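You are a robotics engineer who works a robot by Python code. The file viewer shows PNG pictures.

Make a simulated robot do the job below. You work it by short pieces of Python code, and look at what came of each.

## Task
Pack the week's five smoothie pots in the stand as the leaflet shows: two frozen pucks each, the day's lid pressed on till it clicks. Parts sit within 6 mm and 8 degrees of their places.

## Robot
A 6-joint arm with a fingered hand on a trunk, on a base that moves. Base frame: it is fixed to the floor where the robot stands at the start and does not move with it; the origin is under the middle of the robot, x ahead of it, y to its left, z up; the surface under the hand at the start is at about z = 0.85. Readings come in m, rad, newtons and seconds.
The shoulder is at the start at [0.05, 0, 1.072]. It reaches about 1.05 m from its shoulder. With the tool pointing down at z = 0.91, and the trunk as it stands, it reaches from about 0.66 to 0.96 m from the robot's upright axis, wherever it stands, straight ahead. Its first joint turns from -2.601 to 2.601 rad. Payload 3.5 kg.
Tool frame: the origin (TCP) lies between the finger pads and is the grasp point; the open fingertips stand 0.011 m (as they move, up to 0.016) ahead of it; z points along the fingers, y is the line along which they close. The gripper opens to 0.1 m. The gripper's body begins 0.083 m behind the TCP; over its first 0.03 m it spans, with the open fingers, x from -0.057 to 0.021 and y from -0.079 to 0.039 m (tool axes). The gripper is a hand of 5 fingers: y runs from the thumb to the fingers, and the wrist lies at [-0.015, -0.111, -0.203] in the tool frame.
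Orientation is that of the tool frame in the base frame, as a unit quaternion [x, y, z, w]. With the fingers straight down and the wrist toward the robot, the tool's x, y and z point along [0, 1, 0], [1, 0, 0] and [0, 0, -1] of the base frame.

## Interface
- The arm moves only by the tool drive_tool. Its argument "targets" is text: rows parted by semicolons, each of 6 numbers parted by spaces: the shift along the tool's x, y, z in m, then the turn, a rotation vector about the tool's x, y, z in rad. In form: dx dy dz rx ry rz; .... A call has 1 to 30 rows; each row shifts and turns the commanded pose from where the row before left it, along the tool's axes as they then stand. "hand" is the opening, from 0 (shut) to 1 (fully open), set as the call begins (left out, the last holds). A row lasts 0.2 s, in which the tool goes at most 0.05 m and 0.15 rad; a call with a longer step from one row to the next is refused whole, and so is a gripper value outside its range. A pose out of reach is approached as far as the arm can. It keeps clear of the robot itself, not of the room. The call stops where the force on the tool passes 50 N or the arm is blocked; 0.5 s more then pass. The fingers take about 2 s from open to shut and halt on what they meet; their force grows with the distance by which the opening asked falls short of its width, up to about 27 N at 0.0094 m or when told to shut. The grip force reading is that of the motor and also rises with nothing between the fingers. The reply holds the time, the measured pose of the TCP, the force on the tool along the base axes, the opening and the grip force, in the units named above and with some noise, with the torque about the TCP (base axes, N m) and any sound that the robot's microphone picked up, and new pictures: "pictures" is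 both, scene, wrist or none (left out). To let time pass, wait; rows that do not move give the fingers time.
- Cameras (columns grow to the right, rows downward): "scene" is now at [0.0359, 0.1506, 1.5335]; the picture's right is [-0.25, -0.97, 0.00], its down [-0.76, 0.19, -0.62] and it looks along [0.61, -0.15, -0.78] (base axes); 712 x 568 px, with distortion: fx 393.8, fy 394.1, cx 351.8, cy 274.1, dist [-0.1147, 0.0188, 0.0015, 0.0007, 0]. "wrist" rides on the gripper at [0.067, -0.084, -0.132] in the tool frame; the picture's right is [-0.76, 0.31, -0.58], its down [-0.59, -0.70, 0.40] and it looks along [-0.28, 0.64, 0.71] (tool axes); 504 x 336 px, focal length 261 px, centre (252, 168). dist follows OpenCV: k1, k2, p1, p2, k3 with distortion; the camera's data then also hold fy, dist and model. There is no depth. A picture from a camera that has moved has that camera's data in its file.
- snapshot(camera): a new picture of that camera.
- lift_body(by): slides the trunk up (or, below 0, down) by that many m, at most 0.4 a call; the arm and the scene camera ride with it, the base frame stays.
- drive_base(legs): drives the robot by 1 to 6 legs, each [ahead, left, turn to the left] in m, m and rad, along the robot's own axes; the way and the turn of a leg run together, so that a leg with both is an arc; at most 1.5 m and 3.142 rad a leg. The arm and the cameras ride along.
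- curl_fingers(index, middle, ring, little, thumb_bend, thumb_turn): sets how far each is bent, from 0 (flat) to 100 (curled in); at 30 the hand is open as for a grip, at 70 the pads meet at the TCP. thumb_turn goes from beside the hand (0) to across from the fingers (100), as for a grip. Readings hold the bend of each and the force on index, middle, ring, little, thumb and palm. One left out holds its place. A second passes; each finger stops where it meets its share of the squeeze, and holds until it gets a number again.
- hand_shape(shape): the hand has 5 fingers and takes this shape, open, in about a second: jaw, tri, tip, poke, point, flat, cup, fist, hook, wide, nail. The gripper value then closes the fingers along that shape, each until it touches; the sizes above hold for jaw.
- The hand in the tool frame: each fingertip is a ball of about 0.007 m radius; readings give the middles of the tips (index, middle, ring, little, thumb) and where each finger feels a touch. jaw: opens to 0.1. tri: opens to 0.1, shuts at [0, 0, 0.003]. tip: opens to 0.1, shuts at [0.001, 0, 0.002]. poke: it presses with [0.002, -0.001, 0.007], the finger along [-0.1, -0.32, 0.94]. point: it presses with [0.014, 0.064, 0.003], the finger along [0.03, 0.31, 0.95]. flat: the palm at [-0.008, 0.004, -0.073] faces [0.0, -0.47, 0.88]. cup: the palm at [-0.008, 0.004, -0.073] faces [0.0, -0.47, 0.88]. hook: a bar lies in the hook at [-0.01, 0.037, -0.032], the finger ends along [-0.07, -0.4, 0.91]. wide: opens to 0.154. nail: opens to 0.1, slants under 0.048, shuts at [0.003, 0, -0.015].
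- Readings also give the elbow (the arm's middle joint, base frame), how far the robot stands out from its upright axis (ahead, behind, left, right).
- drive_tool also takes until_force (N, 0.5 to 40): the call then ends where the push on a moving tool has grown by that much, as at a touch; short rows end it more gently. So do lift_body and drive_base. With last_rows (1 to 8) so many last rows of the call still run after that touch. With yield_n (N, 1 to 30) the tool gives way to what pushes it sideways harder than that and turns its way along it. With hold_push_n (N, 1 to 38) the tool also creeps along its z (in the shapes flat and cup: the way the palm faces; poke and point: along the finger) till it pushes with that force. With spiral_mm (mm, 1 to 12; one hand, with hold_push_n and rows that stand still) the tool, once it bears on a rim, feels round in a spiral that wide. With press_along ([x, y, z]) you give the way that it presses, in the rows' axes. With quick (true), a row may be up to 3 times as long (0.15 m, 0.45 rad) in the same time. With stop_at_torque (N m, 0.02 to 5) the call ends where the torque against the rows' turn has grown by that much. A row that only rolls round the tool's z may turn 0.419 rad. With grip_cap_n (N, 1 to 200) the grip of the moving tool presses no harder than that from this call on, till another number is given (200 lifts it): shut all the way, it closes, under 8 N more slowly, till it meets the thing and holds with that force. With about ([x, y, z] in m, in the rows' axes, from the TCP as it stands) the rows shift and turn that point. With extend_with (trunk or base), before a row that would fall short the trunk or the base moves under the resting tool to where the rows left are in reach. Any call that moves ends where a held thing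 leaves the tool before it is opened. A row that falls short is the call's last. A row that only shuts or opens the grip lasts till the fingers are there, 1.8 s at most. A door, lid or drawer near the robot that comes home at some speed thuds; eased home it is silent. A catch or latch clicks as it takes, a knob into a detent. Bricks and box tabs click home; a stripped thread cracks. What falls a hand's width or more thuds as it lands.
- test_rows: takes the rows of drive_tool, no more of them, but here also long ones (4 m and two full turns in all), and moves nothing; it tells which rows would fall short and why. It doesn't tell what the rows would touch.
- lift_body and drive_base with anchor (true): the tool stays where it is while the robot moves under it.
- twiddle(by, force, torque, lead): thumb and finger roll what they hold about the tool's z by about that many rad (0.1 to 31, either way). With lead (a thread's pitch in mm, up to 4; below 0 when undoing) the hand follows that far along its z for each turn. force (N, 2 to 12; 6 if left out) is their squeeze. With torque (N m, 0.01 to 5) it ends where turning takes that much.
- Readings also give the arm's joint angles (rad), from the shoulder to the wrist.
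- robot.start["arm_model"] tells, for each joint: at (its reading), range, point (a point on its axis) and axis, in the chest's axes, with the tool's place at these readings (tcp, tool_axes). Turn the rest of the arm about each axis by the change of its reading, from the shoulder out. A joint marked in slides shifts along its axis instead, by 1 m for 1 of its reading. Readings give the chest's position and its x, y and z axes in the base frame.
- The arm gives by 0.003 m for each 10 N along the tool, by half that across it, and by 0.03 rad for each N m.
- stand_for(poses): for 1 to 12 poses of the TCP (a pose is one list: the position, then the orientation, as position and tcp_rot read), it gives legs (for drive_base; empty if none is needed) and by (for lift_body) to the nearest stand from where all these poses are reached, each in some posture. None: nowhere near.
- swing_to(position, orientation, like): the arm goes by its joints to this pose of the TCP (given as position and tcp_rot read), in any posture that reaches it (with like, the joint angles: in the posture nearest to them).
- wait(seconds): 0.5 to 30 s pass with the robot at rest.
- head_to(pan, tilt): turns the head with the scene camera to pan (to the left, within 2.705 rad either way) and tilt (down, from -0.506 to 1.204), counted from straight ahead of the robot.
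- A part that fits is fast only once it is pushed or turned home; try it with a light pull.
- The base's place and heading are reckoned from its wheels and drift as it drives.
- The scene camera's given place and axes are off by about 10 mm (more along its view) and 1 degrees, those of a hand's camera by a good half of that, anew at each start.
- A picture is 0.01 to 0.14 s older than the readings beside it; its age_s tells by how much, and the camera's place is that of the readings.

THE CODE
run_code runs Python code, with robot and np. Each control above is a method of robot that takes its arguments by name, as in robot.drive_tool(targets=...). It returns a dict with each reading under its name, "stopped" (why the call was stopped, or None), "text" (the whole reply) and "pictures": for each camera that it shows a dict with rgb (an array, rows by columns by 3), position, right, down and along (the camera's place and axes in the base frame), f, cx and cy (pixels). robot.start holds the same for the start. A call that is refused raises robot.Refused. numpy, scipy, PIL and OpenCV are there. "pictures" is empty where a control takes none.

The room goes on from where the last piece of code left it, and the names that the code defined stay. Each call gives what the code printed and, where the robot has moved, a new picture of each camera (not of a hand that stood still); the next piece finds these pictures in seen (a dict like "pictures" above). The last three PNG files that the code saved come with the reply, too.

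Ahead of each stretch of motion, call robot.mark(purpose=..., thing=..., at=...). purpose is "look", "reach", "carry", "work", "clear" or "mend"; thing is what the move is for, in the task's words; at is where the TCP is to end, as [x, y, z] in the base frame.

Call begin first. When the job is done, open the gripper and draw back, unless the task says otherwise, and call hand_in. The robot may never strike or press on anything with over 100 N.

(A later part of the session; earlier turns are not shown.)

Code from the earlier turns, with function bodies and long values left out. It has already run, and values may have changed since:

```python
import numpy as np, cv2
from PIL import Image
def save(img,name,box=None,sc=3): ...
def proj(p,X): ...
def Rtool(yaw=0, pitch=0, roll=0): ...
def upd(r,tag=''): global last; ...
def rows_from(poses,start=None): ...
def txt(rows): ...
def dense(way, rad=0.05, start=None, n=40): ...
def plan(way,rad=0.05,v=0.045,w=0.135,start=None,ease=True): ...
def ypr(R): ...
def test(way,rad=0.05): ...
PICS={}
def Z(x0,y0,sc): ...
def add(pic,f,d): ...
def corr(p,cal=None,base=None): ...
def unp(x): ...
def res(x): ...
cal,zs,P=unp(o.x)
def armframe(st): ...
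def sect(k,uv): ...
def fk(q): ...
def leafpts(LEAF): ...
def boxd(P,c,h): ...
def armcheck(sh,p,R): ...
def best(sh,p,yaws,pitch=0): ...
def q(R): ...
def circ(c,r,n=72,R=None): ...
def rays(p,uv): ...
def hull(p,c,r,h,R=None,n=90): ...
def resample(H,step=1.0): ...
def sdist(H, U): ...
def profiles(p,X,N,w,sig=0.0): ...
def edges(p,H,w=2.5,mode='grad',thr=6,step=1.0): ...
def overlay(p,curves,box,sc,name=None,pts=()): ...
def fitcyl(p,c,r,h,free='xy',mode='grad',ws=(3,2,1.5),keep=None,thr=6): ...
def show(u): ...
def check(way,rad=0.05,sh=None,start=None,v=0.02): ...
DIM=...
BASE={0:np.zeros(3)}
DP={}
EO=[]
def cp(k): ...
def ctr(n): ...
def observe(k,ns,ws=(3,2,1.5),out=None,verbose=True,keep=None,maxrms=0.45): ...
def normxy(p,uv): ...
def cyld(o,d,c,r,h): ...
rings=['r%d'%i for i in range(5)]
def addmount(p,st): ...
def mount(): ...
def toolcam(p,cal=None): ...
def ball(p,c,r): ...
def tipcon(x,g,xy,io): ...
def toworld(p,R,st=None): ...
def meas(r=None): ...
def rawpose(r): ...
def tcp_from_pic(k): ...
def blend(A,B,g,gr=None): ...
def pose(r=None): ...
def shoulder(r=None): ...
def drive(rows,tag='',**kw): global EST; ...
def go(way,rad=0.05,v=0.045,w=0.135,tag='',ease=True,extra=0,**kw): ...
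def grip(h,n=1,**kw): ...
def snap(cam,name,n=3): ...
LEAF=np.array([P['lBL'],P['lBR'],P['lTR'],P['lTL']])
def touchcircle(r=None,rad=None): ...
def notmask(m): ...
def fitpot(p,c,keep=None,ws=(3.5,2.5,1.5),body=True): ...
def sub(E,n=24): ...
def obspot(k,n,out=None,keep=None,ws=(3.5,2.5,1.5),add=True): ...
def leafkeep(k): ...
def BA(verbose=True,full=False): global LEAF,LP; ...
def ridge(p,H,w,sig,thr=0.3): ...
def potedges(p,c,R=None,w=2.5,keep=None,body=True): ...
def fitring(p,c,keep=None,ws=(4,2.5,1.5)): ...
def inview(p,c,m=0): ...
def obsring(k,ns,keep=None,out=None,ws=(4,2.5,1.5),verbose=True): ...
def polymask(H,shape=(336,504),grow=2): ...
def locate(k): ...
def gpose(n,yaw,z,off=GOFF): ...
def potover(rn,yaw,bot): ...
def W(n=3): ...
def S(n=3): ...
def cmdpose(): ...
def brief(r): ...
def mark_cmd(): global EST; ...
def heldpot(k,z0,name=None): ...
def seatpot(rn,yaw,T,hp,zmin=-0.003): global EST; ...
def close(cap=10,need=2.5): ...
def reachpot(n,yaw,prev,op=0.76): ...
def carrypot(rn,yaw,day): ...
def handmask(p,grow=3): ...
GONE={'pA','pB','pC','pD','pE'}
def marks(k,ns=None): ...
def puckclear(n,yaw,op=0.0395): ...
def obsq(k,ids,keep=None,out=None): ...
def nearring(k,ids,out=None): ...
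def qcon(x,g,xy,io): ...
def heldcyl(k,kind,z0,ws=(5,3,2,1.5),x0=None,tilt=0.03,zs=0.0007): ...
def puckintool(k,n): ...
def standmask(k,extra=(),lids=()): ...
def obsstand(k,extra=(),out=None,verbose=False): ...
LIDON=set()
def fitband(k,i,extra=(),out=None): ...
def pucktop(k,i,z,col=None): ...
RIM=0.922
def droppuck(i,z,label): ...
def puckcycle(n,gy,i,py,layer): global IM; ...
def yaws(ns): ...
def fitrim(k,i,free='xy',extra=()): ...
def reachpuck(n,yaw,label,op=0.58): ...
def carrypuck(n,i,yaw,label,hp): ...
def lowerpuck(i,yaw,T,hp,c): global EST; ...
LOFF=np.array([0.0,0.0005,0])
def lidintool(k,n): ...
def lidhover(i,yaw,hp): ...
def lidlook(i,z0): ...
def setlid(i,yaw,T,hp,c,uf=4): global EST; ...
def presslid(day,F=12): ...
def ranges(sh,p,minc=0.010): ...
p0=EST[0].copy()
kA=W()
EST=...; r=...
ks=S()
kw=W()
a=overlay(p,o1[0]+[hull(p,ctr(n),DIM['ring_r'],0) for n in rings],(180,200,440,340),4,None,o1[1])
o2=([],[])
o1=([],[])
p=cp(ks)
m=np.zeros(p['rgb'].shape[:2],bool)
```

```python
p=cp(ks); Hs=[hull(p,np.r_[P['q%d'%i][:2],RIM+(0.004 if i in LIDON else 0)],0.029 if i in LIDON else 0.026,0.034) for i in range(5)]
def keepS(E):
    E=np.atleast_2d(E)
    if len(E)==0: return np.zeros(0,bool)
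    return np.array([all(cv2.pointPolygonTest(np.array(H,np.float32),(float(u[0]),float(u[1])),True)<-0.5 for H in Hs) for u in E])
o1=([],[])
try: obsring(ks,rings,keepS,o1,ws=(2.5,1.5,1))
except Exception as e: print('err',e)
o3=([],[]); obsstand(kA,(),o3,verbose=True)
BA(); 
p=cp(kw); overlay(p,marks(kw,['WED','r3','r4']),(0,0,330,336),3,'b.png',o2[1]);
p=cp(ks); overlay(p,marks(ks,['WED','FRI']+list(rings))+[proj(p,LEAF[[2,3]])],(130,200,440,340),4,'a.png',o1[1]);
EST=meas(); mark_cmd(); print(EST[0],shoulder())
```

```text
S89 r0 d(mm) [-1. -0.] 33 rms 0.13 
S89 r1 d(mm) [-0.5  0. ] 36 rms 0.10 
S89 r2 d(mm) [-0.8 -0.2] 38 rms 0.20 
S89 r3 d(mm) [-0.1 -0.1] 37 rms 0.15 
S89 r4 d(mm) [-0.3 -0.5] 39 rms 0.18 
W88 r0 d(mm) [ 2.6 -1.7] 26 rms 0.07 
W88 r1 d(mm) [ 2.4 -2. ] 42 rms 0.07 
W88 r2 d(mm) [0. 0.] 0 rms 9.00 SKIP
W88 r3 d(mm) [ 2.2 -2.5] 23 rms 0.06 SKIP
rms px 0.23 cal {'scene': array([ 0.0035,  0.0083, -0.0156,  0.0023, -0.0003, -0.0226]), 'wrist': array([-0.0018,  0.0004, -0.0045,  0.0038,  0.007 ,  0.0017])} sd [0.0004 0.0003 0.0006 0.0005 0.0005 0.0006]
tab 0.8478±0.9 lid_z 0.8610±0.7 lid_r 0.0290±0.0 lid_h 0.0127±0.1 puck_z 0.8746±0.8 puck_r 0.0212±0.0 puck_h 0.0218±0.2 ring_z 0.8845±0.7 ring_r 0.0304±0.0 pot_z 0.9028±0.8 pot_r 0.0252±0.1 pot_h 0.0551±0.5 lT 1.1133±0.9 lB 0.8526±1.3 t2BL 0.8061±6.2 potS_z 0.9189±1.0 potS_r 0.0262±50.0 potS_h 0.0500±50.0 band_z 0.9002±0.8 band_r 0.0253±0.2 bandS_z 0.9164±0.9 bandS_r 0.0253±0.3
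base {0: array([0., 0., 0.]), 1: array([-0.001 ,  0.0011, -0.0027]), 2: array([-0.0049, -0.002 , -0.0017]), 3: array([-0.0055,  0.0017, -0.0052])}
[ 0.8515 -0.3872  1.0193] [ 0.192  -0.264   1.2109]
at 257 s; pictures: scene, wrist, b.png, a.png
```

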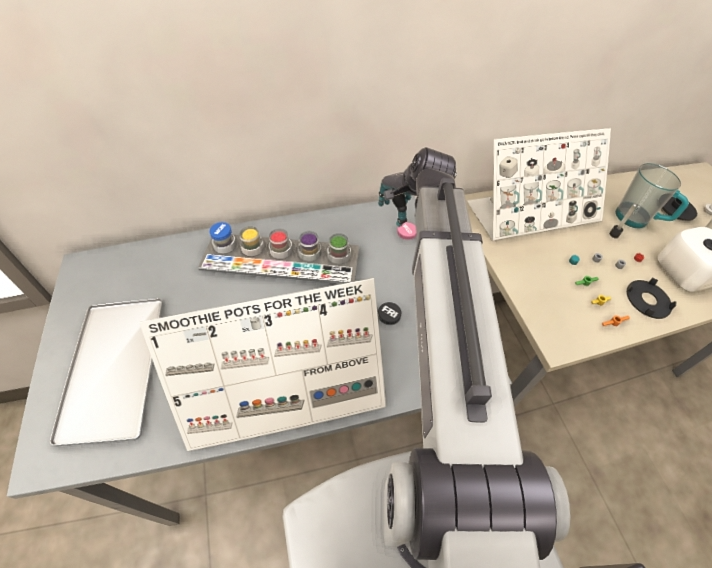

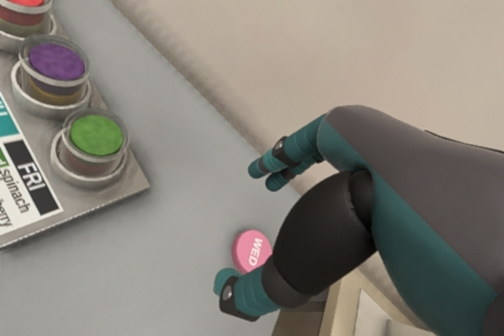

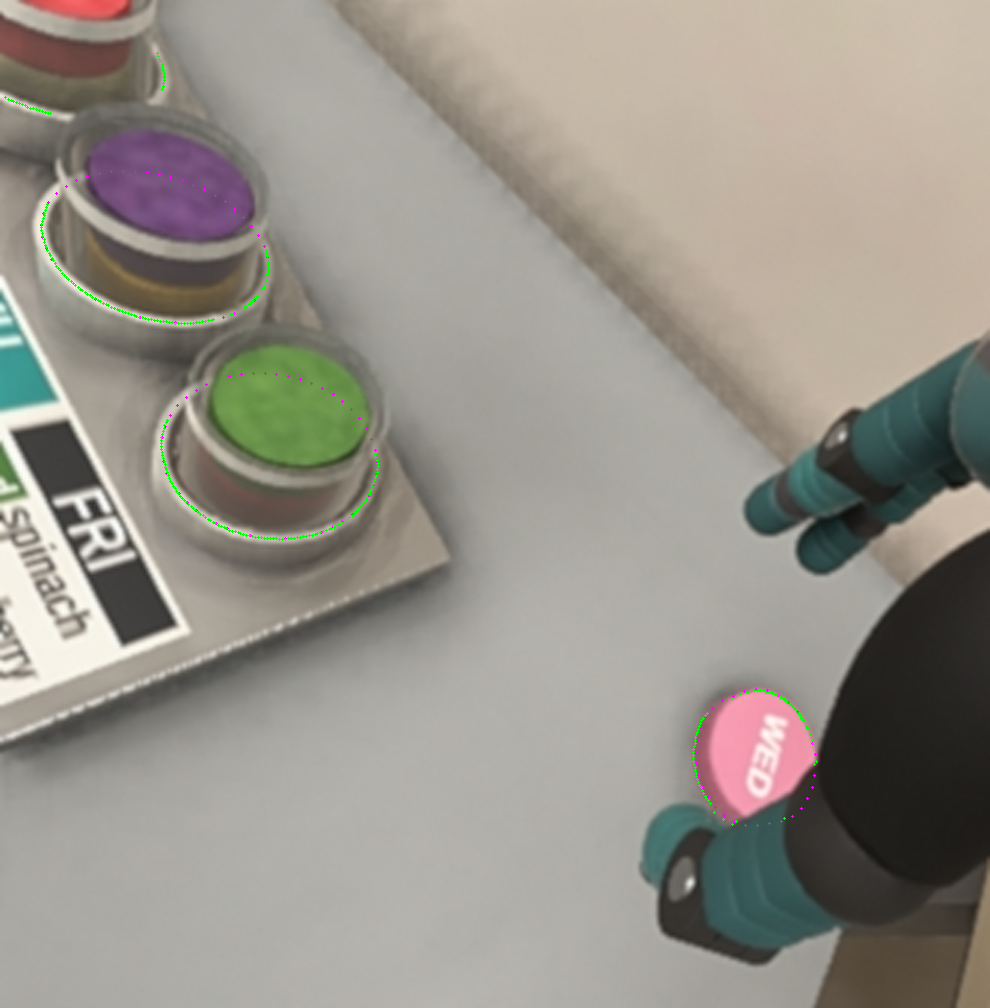

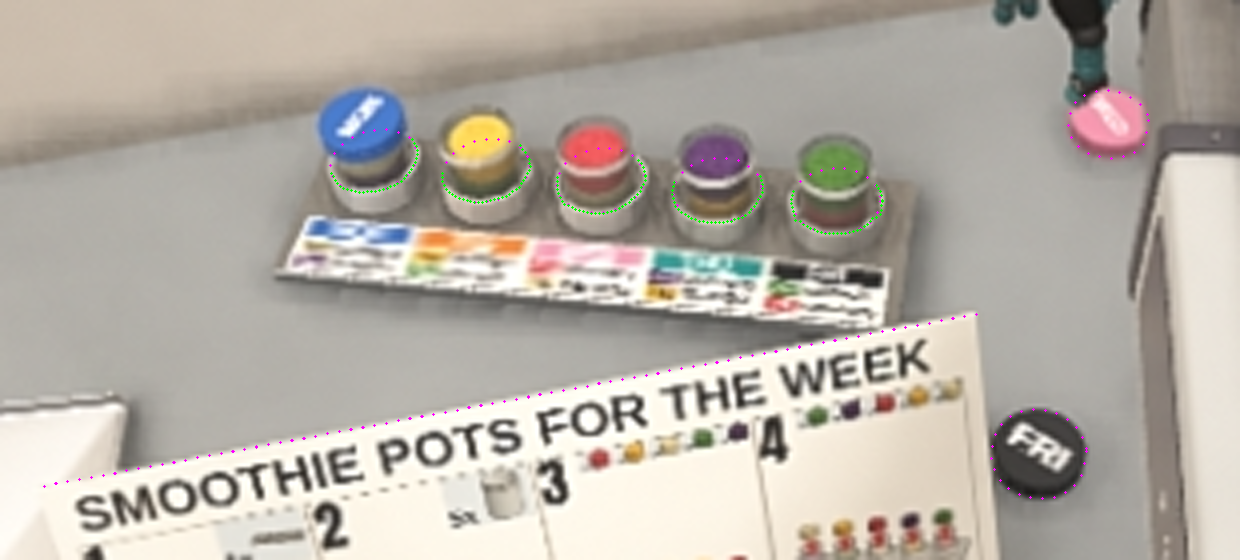

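```python
sh=shoulder()
for i,n in zip((1,2,3,4),('TUE','WED','THU','FRI')):
    print('  ',n,'pick',ranges(sh,np.r_[P[n][:2],0.860]),'| place',ranges(sh,np.r_[P['q%d'%i][:2],0.924]))
YAW=90; g,R=gpose('TUE',YAW,0.871,LOFF)
way=[(np.r_[g[:2],0.945],R),(g,R)]
o=check(way,0.045)
robot.mark(purpose='reach',thing='the TUE lid',at=[g[0],g[1],0.862])
if o[:,:2].min()>0.02:
    r=go(way,0.045,v=0.035,hand=0.8)
    k=W(); t,u=lidintool(k,'TUE'); print(cmdpose(),g)
    overlay(cp(k),[u['H']],(140,120,340,320),5,'a.png',[u['E']]);
```

```text
TUE pick [(-180, -75), (15, 140)] best 55:146 | place [(-75, -60), (35, 95)] best 95:17
   WED pick [(-120, 70)] best 60:108 | place [(-105, -75), (50, 115)] best 115:18
   THU pick [(-180, -170), (85, 175)] best 90:155 | place [(-125, -85), (60, 135)] best 135:18
   FRI pick [(60, 165)] best 65:90 | place [(-135, -95), (40, 135)] best 75:26
clear arm 86 (end 137) hand 144 mm; ext 0.090..0.134; q6 max 1.78; el -0.23..0.01
t 260.3 EST [ 0.6946 -0.4524  0.8712] [90. -0. -0.] F [-0.2, -0.3, 0.6] w 0.0817 gF 0.0 ff [0.0, 0.0, 0.1, 0.1, 0.1, 0.0] cz 1.2107  {'err': ([0.1, 1.8, 0.8], [-0.11, -0.11, -0.07])}
TUE in tool [ 2.5 -0.9 10.1] rms 0.37
[ 0.6948 -0.4542  0.8712] [ 0.6946 -0.453   0.871 ]
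at 260 s; pictures: scene, wrist, a.png
```

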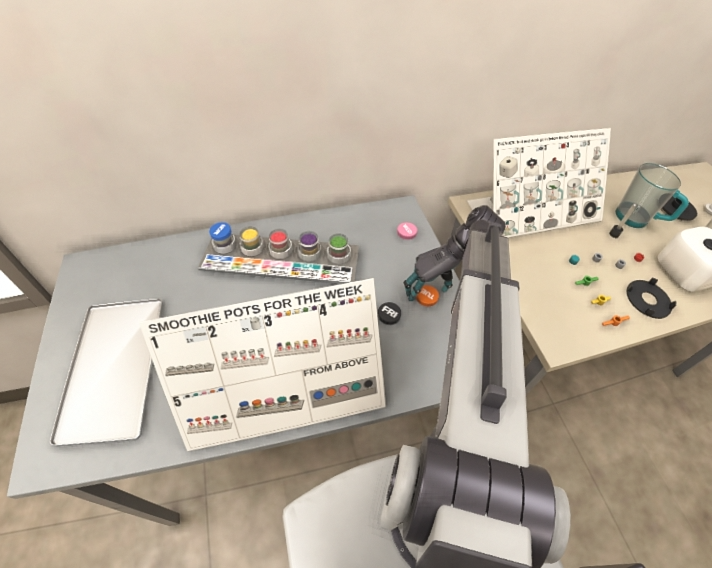

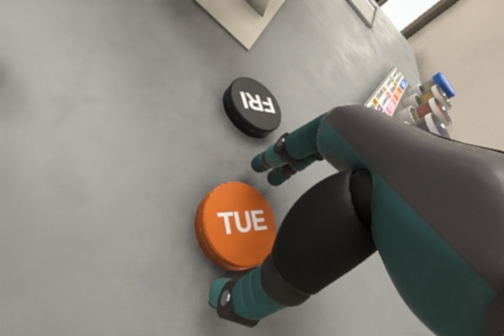

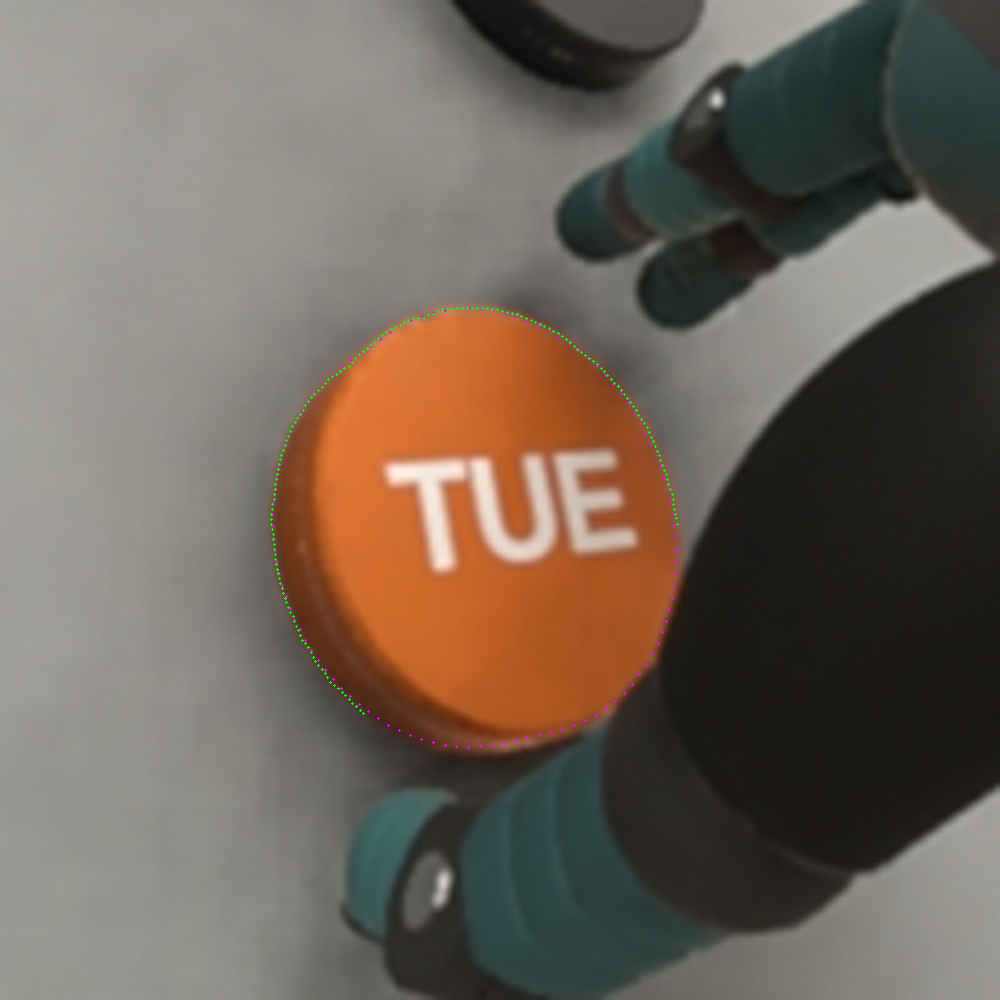

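```python
k=W(); t,u=lidintool(k,'TUE')
def picklid(n,t,corr=True):
    dx=np.clip(t[0]-0.0003,-0.004,0.004)*0.85 if corr else 0
    rows=np.array([[dx*.6,0,.004,0,0,0],[dx*.4,0,.003,0,0,0]]+[[0,0,.002,0,0,0]]*4)
    r=drive(rows,until_force=2); brief(r); print('  cmd',cmdpose(),r['touch'] if 'touch' in r else '')
    if not r['stopped']: print('no touch')
    r=close(14,4); k=W(); hp=heldcyl(k,'lid',0.0003)
    overlay(toolcam(PICS[k]),[hp[3]],(140,140,320,320),5,'a.png',[hp[4]]); return hp
hp=picklid('TUE',t)
```

```text
TUE in tool [ 2.5 -0.9 10.1] rms 0.38
t 261.7 EST [ 0.6932 -0.4528  0.8616] [89.9 -0.2 -0.1] F [-0.6, 0.7, 1.0] w 0.0801 gF 0.1 ff [0.0, 0.1, 0.0, 0.0, 0.0, 0.0] cz 1.2107 STOP stopped in row 5: the force on the tool changed by as much as was aske {'err': ([0.4, -0.4, 5.4], [-0.18, -0.07, -0.04])}
  cmd [ 0.6927 -0.4542  0.8623] 
t 264.0 EST [ 0.6931 -0.4523  0.862 ] [89.9 -0.2 -0.1] F [-1.6, -0.5, 2.7] w 0.05 gF 14.3 ff [5.8, 8.0, 0.1, 0.0, 14.1, 0.0] cz 1.2107  {'mean force': [-0.07, -0.27, 1.18], 'err': ([-0.3, 1.5, 1.2], [0.0, 0.0, 0.0])}
   tips [0.0084, 0.031, 0.0038] [-0.0085, 0.0317, 0.0046] [0.0, -0.0357, 0.0027]
held lid top [ 0.7 -2.2  0.3] bottom [ 0.6 -2.  13. ] tilt [-1.  -0.5] tips [ 0.5 -1.4] n 156 156 rms 0.21
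at 264 s; pictures: scene, wrist, a.png
```

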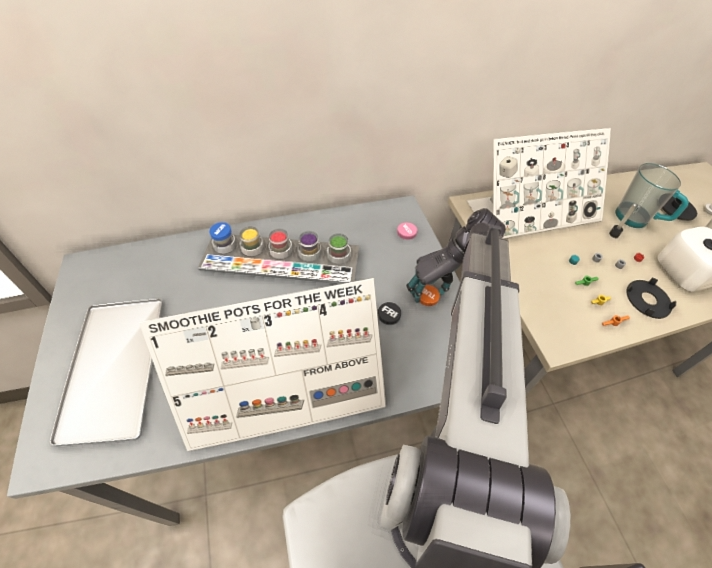

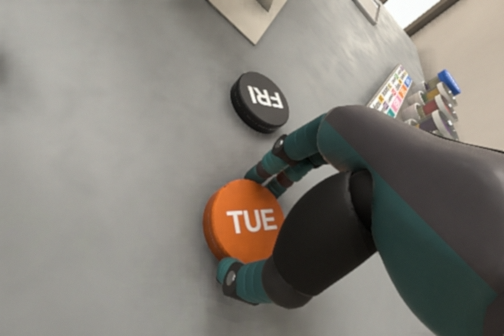

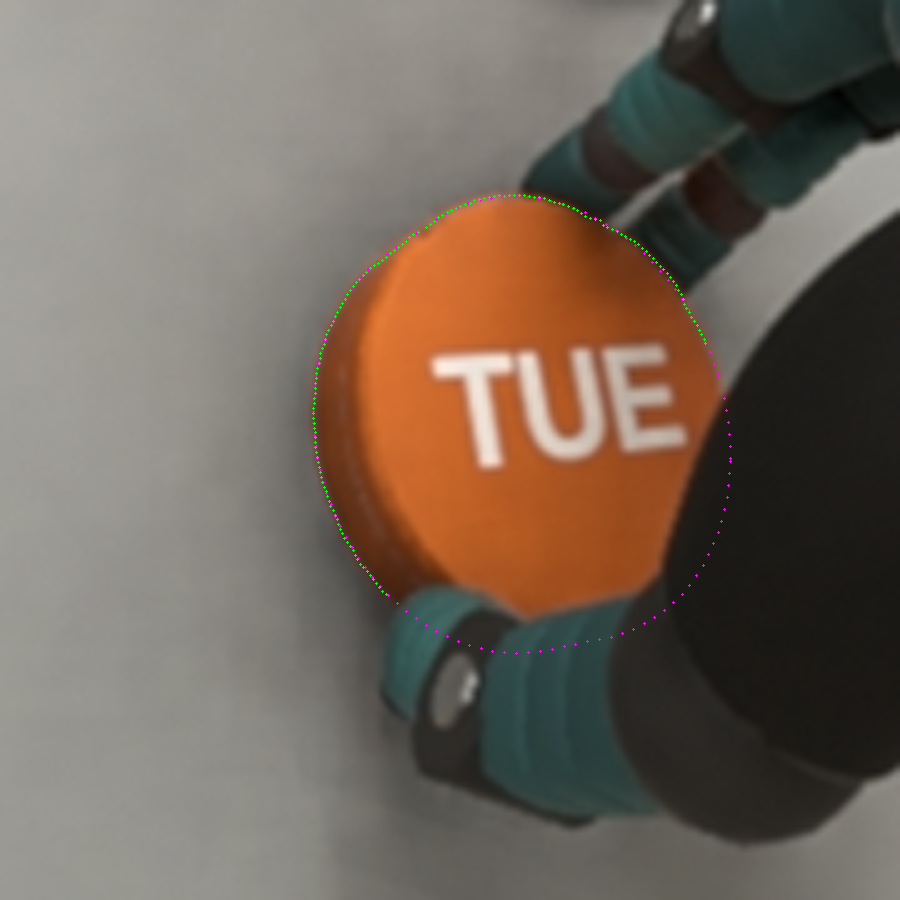

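```python
def carrylid(n,i,yaw,hp,zc=0.99,mid=None,minc=0.012):
    mark_cmd(); tgt,R=lidhover(i,yaw,hp); p0,R0_=EST
    way=[(np.r_[p0[:2],zc],R0_)]+(mid or [])+[(np.r_[tgt[:2],zc],R),(tgt,R)]
    rad=[0.06]+[0.08]*len(mid or [])+[0.03]
    o=check(way,rad)
    if o[:,:2].min()<minc or o[:,2].max()>0.329 or o[:,2].min()<0.003 or o[:,3].max()>1.99: print('NOT MOVING'); return None
    robot.mark(purpose='carry',thing='the %s lid'%n,at=[tgt[0],tgt[1],0.928])
    r=go(way,rad,v=0.035); GONE.add(n); return r
r=carrylid('TUE',1,90,hp)
if r is not None: T,hp,c=lidlook(1,0.0005)
```

```text
clear arm 31 (end 31) hand 138 mm; ext 0.117..0.313; q6 max 1.81; el -0.21..-0.02
t 269.1 EST [ 0.9552 -0.022   0.9512] [90.1  0.   0. ] F [-0.4, 0.0, 1.1] w 0.0495 gF 14.2 ff [6.1, 8.4, 0.0, 0.0, 14.3, 0.0] cz 1.2113  {'err': ([-2.2, 2.1, 0.7], [0.11, 0.11, 0.27])}
held lid top [ 0.6 -2.6  0.6] bottom [ 0.4 -2.1 13.3] tilt [-2.2 -0.5] tips [ 0.5 -1. ] n 145 149 rms 0.29
locate W94 [  1.3   1.6  -0.1   0.4  -0.5 -29. ] n 3
band q1 off ring [ 1.6 -1.4] n 66 rms 0.16
W94 pic [ 0.9571 -0.0222  0.9514] [88.5  0.2  0.1] cmd [ 0.9544 -0.0234  0.9532] lid-pot [-0.5675  1.8623 16.1146] q-map [ 1.8 -1.5] lid axis deg [-0.4 -2.3]
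at 269 s; pictures: scene, wrist, a.png
```

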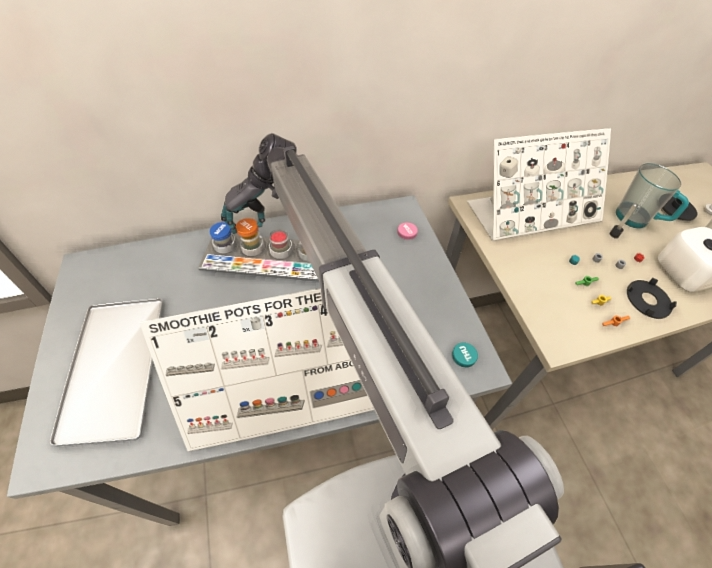

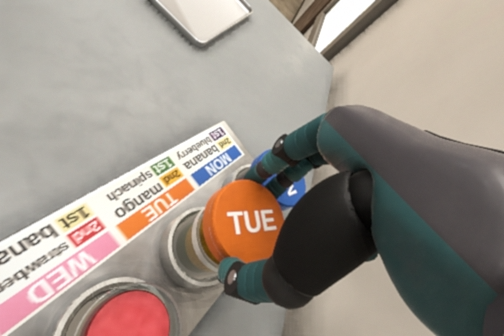

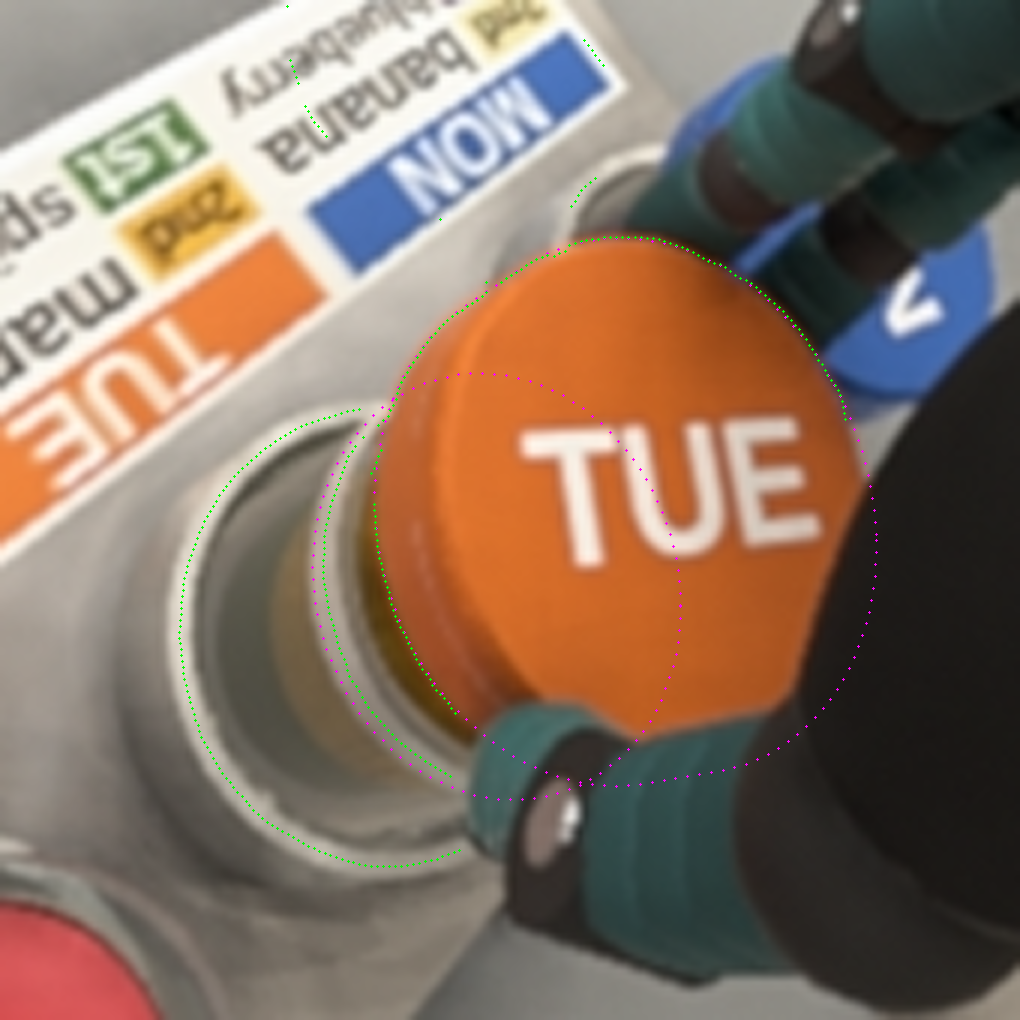

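```python
k='W94'; print([(e[1],e[2],len(e[3])) for e in EO if e[0]==k])
p=cp(k)
for n in ('WED','THU','FRI'): print(n,(ctr(n)-p['position'])@p['along'],proj(p,ctr(n)))
print([(e[0],e[1]) for e in EO if e[2]=='lid' and e[0][0]=='W' and ((ctr(e[1])-cp(e[0])['position'])@cp(e[0])['along'])<0.05])
```

```text
[('r0', 'ring', 24), ('r1', 'ring', 24), ('r2', 'ring', 24)]
WED -0.06337691826434592 [[ 1067.6044 -1394.3622]]
THU -0.19195465884937696 [[958.2849 -27.3976]]
FRI -0.05739948421540646 [[1912.0558 -423.9944]]
[]
at 269 s; pictures: none, as the robot has not moved
```

```python
DP.pop(k,None); p=cp(k)
for e in EO:
    if e[0]==k: print(e[1],np.round(e[3][[0,len(e[3])//2,-1]]).tolist(),np.round(sdist(hull(p,np.r_[P[e[1]][:2],DIM['ring_z']],DIM['ring_r'],0),e[3]),1))
overlay(p,[hull(p,np.r_[P[n][:2],DIM['ring_z']],DIM['ring_r'],0) for n in rings[:3]],(20,100,340,336),4,'a.png',[e[3] for e in EO if e[0]==k]);
```

```text
r0 [[239.0, 169.0], [189.0, 151.0], [240.0, 150.0]] [ 1.9  2.1  2.2  2.3  2.3 22.6 44.7 46.4 47.2 48.9 49.6 52.9 53.7 55.2 60.1 49.6 43.6 41.5 40.5 38.5 22.4 20.4 19.4 17.4]
r1 [[216.0, 281.0], [170.0, 252.0], [199.0, 208.0]] [-1.  -0.5  0.   0.6  0.7  1.   1.4  1.9  2.1  2.4  2.5  2.5  2.5  2.6  2.6  2.7  2.5  2.4  2.4  2.1  1.8  1.6  1.3  1.3]
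r2 [[59.0, 333.0], [89.0, 291.0], [135.0, 280.0]] [3.  3.3 2.9 2.9 3.  3.1 2.6 2.9 2.5 2.6 2.5 2.6 2.5 2.4 2.1 1.9 1.8 1.6 1.4 1.3 0.9 0.9 0.5 0.4]
at 269 s; pictures: a.png
```

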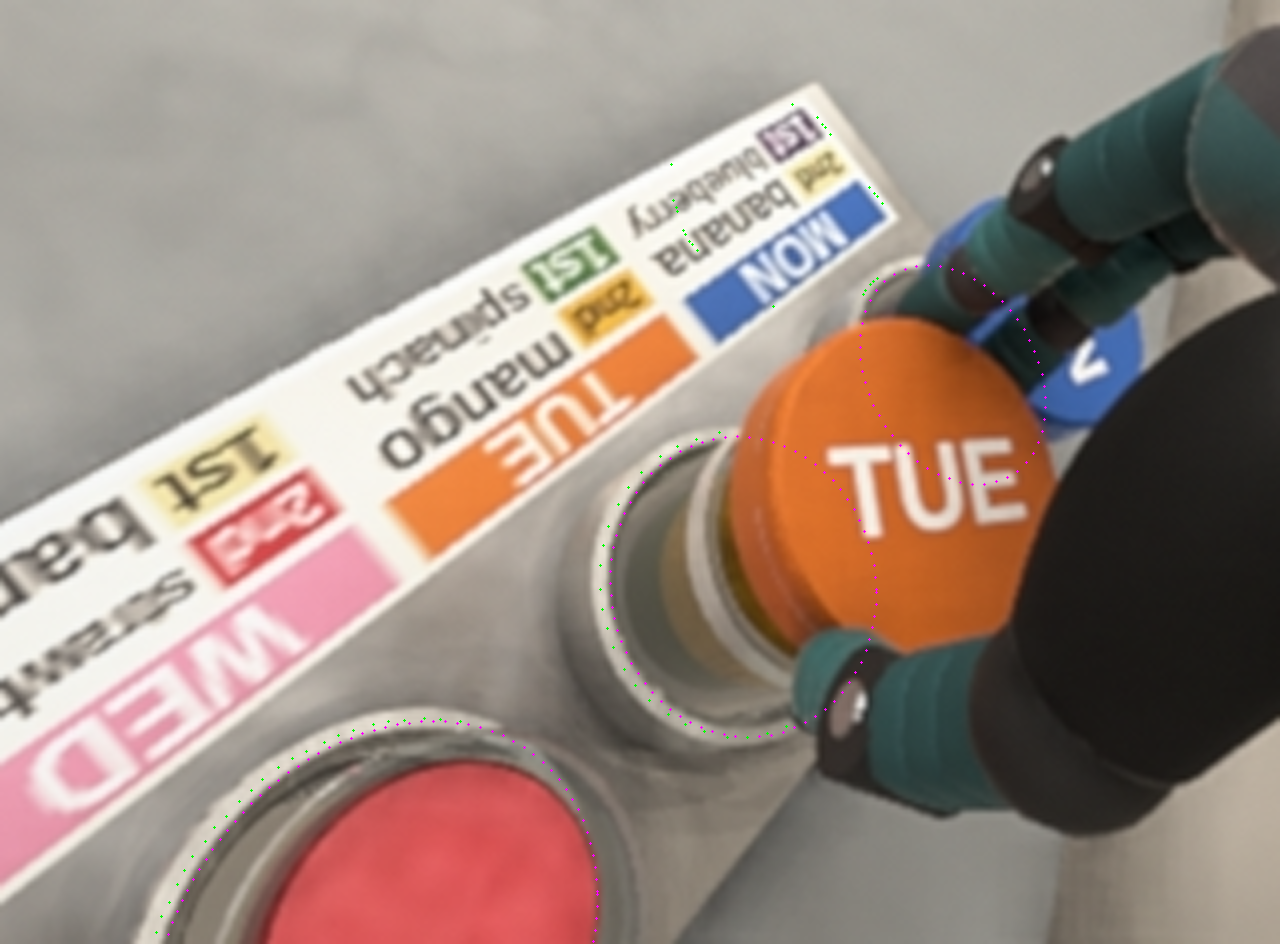

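```python
def obsring(k,ns,keep=None,out=None,ws=(4,2.5,1.5),verbose=True):
    p=cp(k)
    for n in ns:
        c0=np.r_[P[n][:2],DIM['ring_z']]
        if not inview(p,c0): continue
        c,E,rms=fitring(p,c0,keep,ws); ok=rms<0.45 and len(E)>25 and np.linalg.norm(c-c0)<0.005
        if verbose: print(k,n,'d(mm)',np.round((c-c0)[:2]*1e3,1),len(E),'rms %.2f'%rms,'' if ok else 'SKIP')
        if ok:
            EO[:]=[e for e in EO if (e[0],e[1],e[2])!=(k,n,'ring')]; EO.append((k,n,'ring',sub(E,24)))
            if out is not None: out[1].append(E)
EO[:]=[e for e in EO if e[0]!='W94']
T,hp,c=lidlook(1,0.0005); print(P['q1'],c,P['r1'])
ks=S(); p=cp(ks)
overlay(p,[hull(p,T[0]+T[1]@hp[0],DIM['lid_r'],DIM['lid_h']),hull(p,np.r_[c[:2],RIM],0.026,0)],(200,200,300,280),10,'b.png');
```

```text
held lid top [ 0.6 -2.6  0.6] bottom [ 0.4 -2.1 13.3] tilt [-2.2 -0.6] tips [ 0.5 -1. ] n 145 148 rms 0.29
locate W95 [ 1.5  0.2  1.4  0.2 -0.5  0.1] n 2
band q1 off ring [-0.1 -0.3] n 66 rms 0.13
W95 pic [ 0.9547 -0.0216  0.9529] [90.2  0.2  0.1] cmd [ 0.9544 -0.0234  0.9532] lid-pot [-1.0875  1.2641 17.6613] q-map [ 0.1 -0.4] lid axis deg [-0.4 -2.3]
[ 0.9553 -0.0246  0.9189] [ 0.9554 -0.025   0.919 ] [ 0.9555 -0.0247  0.8845]
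at 269 s; pictures: scene, wrist, a.png, b.png
```

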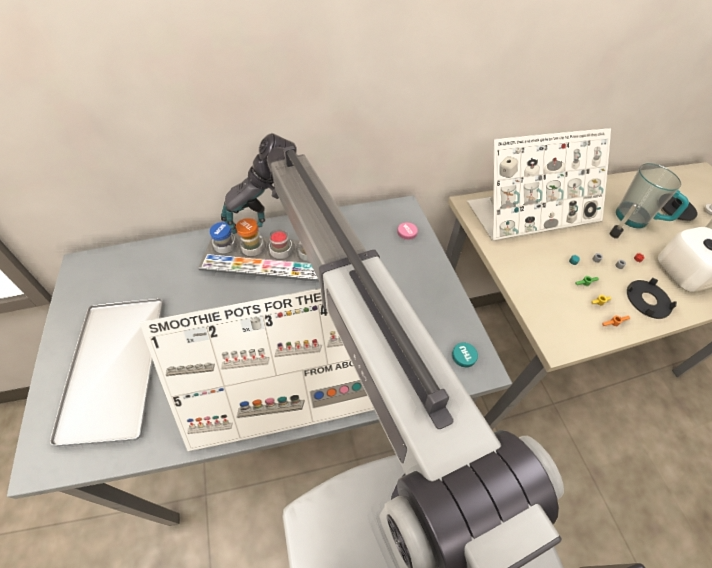

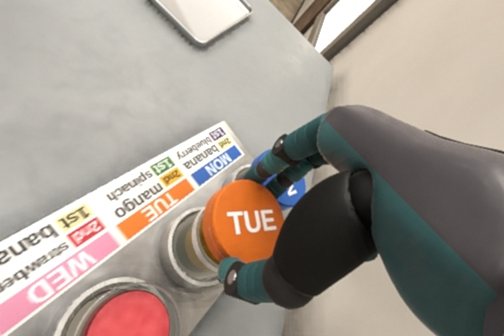

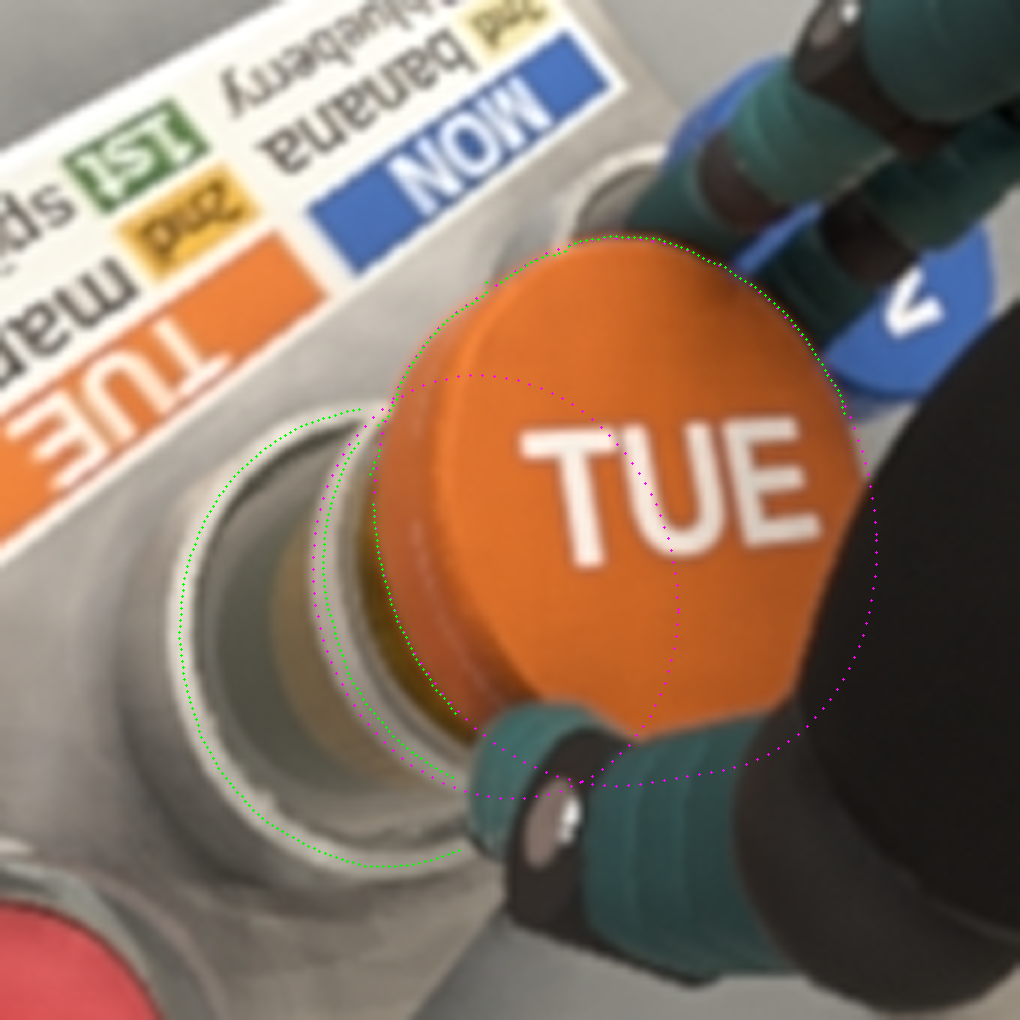

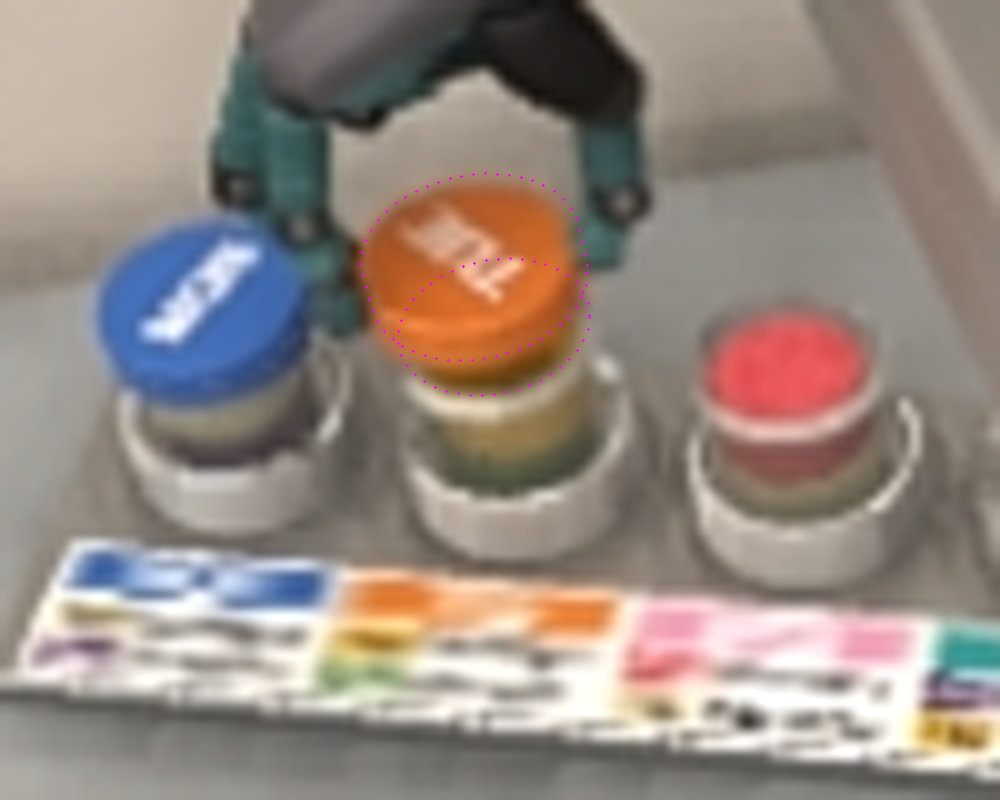

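```python
QOLD={'q0':[0.9831,0.0535],'q1':[0.957,-0.0234],'q2':[0.9301,-0.1018],'q3':[0.903,-0.1798],'q4':[0.8758,-0.2561]}
print({n:np.round(P[n][:2],4).tolist() for n in QOLD})
print([(e[0],e[1],e[2]) for e in EO if e[1] in QOLD])
qn=P['q1'].copy()
for pri in (QOLD['q1'],qn[:2]):
    P['q1'][:2]=pri
    for kk,ex in (('W95',[hp[3]]),(kA,[])):
        print(kk,pri,fitband(kk,1,ex))
P['q1']=qn
for i in (3,4):
    print(fitband(kw,i),P['q%d'%i])
```

```text
{'q0': [0.9826, 0.0527], 'q1': [0.9553, -0.0246], 'q2': [0.928, -0.1026], 'q3': [0.901, -0.1799], 'q4': [0.8741, -0.2566]}
[('S28', 'q0', 'bandS'), ('S28', 'q1', 'bandS'), ('S28', 'q2', 'bandS'), ('S28', 'q3', 'bandS'), ('S28', 'q4', 'bandS'), ('S26', 'q2', 'bandS'), ('S26', 'q3', 'bandS'), ('S26', 'q4', 'bandS'), ('S12', 'q4', 'bandS'), ('S17', 'q3', 'bandS'), ('S20', 'q2', 'bandS'), ('S23', 'q1', 'bandS')]
band q1 off ring [-0.1 -0.3] n 66 rms 0.13
W95 [0.957, -0.0234] [ 0.9554 -0.025   0.919 ]
band q1 off ring [-1.4  1.5] n 50 rms 0.25
W88 [0.957, -0.0234] [ 0.9541 -0.0232  0.919 ]
band q1 off ring [-0.1 -0.3] n 66 rms 0.13
W95 [ 0.9553 -0.0246] [ 0.9554 -0.025   0.919 ]
band q1 off ring [-1.4  1.5] n 50 rms 0.25
W88 [ 0.9553 -0.0246] [ 0.9541 -0.0232  0.919 ]
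band q3 off ring [-1.3 -2.4] n 78 rms 0.76
[ 0.8996 -0.1819  0.919 ] [ 0.901  -0.1799  0.9189]
band q4 off ring [-0.4 -0.3] n 71 rms 0.25
[ 0.8732 -0.2572  0.919 ] [ 0.8741 -0.2566  0.9189]
at 269 s; pictures: none, as the robot has not moved
```

```python
r=setlid(1,90,T,hp,c); print(cmdpose(), armcheck(shoulder(),*EST))
k=W(); hp2=heldcyl(k,'lid',0.0005); print('lid edge - rim',(EST[0]+EST[1]@hp2[2])[2]-RIM)
overlay(toolcam(PICS[k]),[hp2[3]],(140,140,320,320),5,'a.png',[hp2[4]]);
```

```text
target (lid edge at rim) [ 0.9558 -0.0227  0.9353]
t 271.8 EST [ 0.9538 -0.0235  0.9294] [90.3  0.   0.1] F [-0.6, -1.5, 1.5] w 0.0494 gF 14.3 ff [5.8, 7.5, 0.1, 0.0, 15.3, 0.0] cz 1.2113 STOP stopped in row 11: the force on the tool changed by as much as was ask {'heard': 'snap', 'err': ([-1.9, -0.9, 7.1], [0.0, 0.11, 0.27])}
   torque [-0.13, -0.02, 0.02] tips [0.0084, 0.031, 0.0038] [-0.0085, 0.0317, 0.0046] [0.0016, -0.0358, 0.0027]
[ 0.9554 -0.0232  0.9282] (np.float64(0.019847818864246095), np.float64(0.282948504963001), np.float64(0.31222686116550696), np.float64(1.3954085404671797), np.float64(-0.10032946452291291))
held lid top [ 1.1 -2.7  0.7] bottom [ 1.  -2.4 13.4] tilt [-1.2 -0.4] tips [ 0.5 -1.4] n 152 153 rms 0.36
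lid edge - rim -0.0059868226809480785
at 272 s; pictures: scene, wrist, a.png
```

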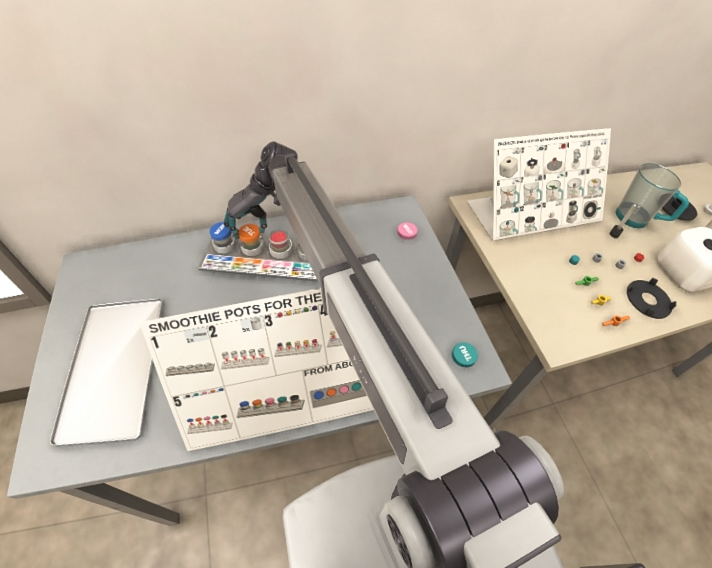

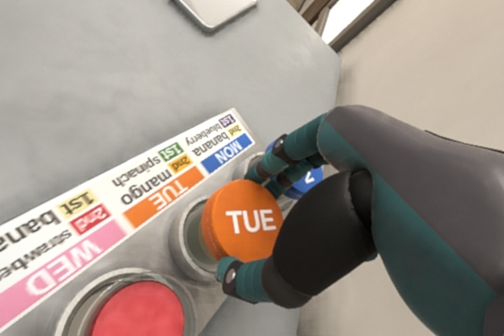

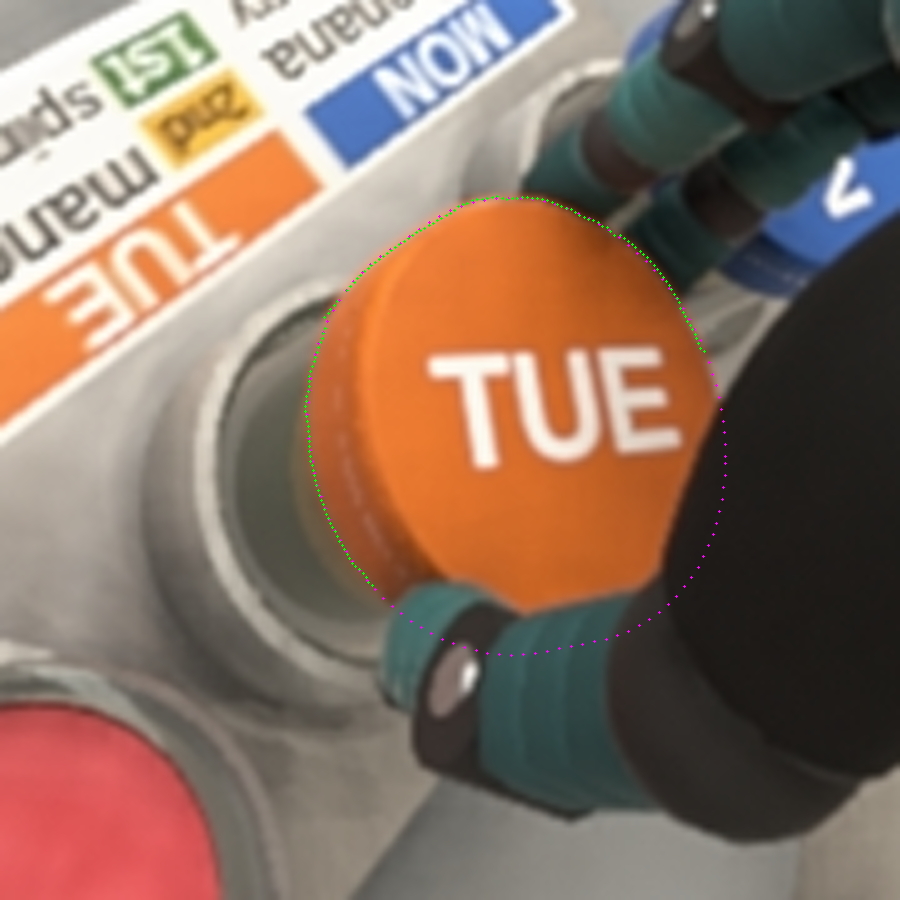

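```python
def presspull(day):
    r=presslid(day); k0=W()
    r=drive(np.vstack([np.tile([0,0,-0.003,0,0,0],(3,1)),np.zeros((2,6))])); brief(r); k1=W()
    f=lambda k:cv2.resize(PICS[k]['rgb'][150:320,130:310],None,fx=4,fy=4,interpolation=cv2.INTER_CUBIC)
    Image.fromarray(np.hstack([f(k0),f(k1)])).save('a.png'); print(meas()[0],cmdpose()); return r
r=presspull('TUE')
ks=S(); save(PICS[ks]['rgb'],'b.png',(190,190,370,290),6)
```

```text
t 273.0 EST [ 0.954  -0.0232  0.9232] [90.2  0.   0.1] F [-1.3, -0.5, 10.9] w 0.0494 gF 14.4 ff [6.4, 9.4, 0.0, 0.0, 15.5, 0.1] cz 1.2095  {'err': ([0.6, 1.1, 4.4], [0.11, -0.0, -0.11])}
   torque [-0.09, 0.01, -0.04] tips [0.0084, 0.031, 0.0038] [-0.0085, 0.0317, 0.0046] [0.0008, -0.0355, 0.0028] cmd [ 0.9553 -0.0234  0.9212]
t 274.1 EST [ 0.9547 -0.0234  0.9313] [90.2  0.1  0.1] F [0.0, -0.8, -1.2] w 0.0489 gF 13.7 ff [4.9, 7.6, 0.1, 0.0, 13.2, 0.0] cz 1.2107  {'mean force': [-0.28, -0.46, -0.51], 'err': ([2.2, -0.4, -2.9], [0.07, -0.0, -0.07])}
[ 0.9562 -0.0237  0.9293] [ 0.9552 -0.0233  0.9302]
at 274 s; pictures: scene, wrist, a.png, b.png
```

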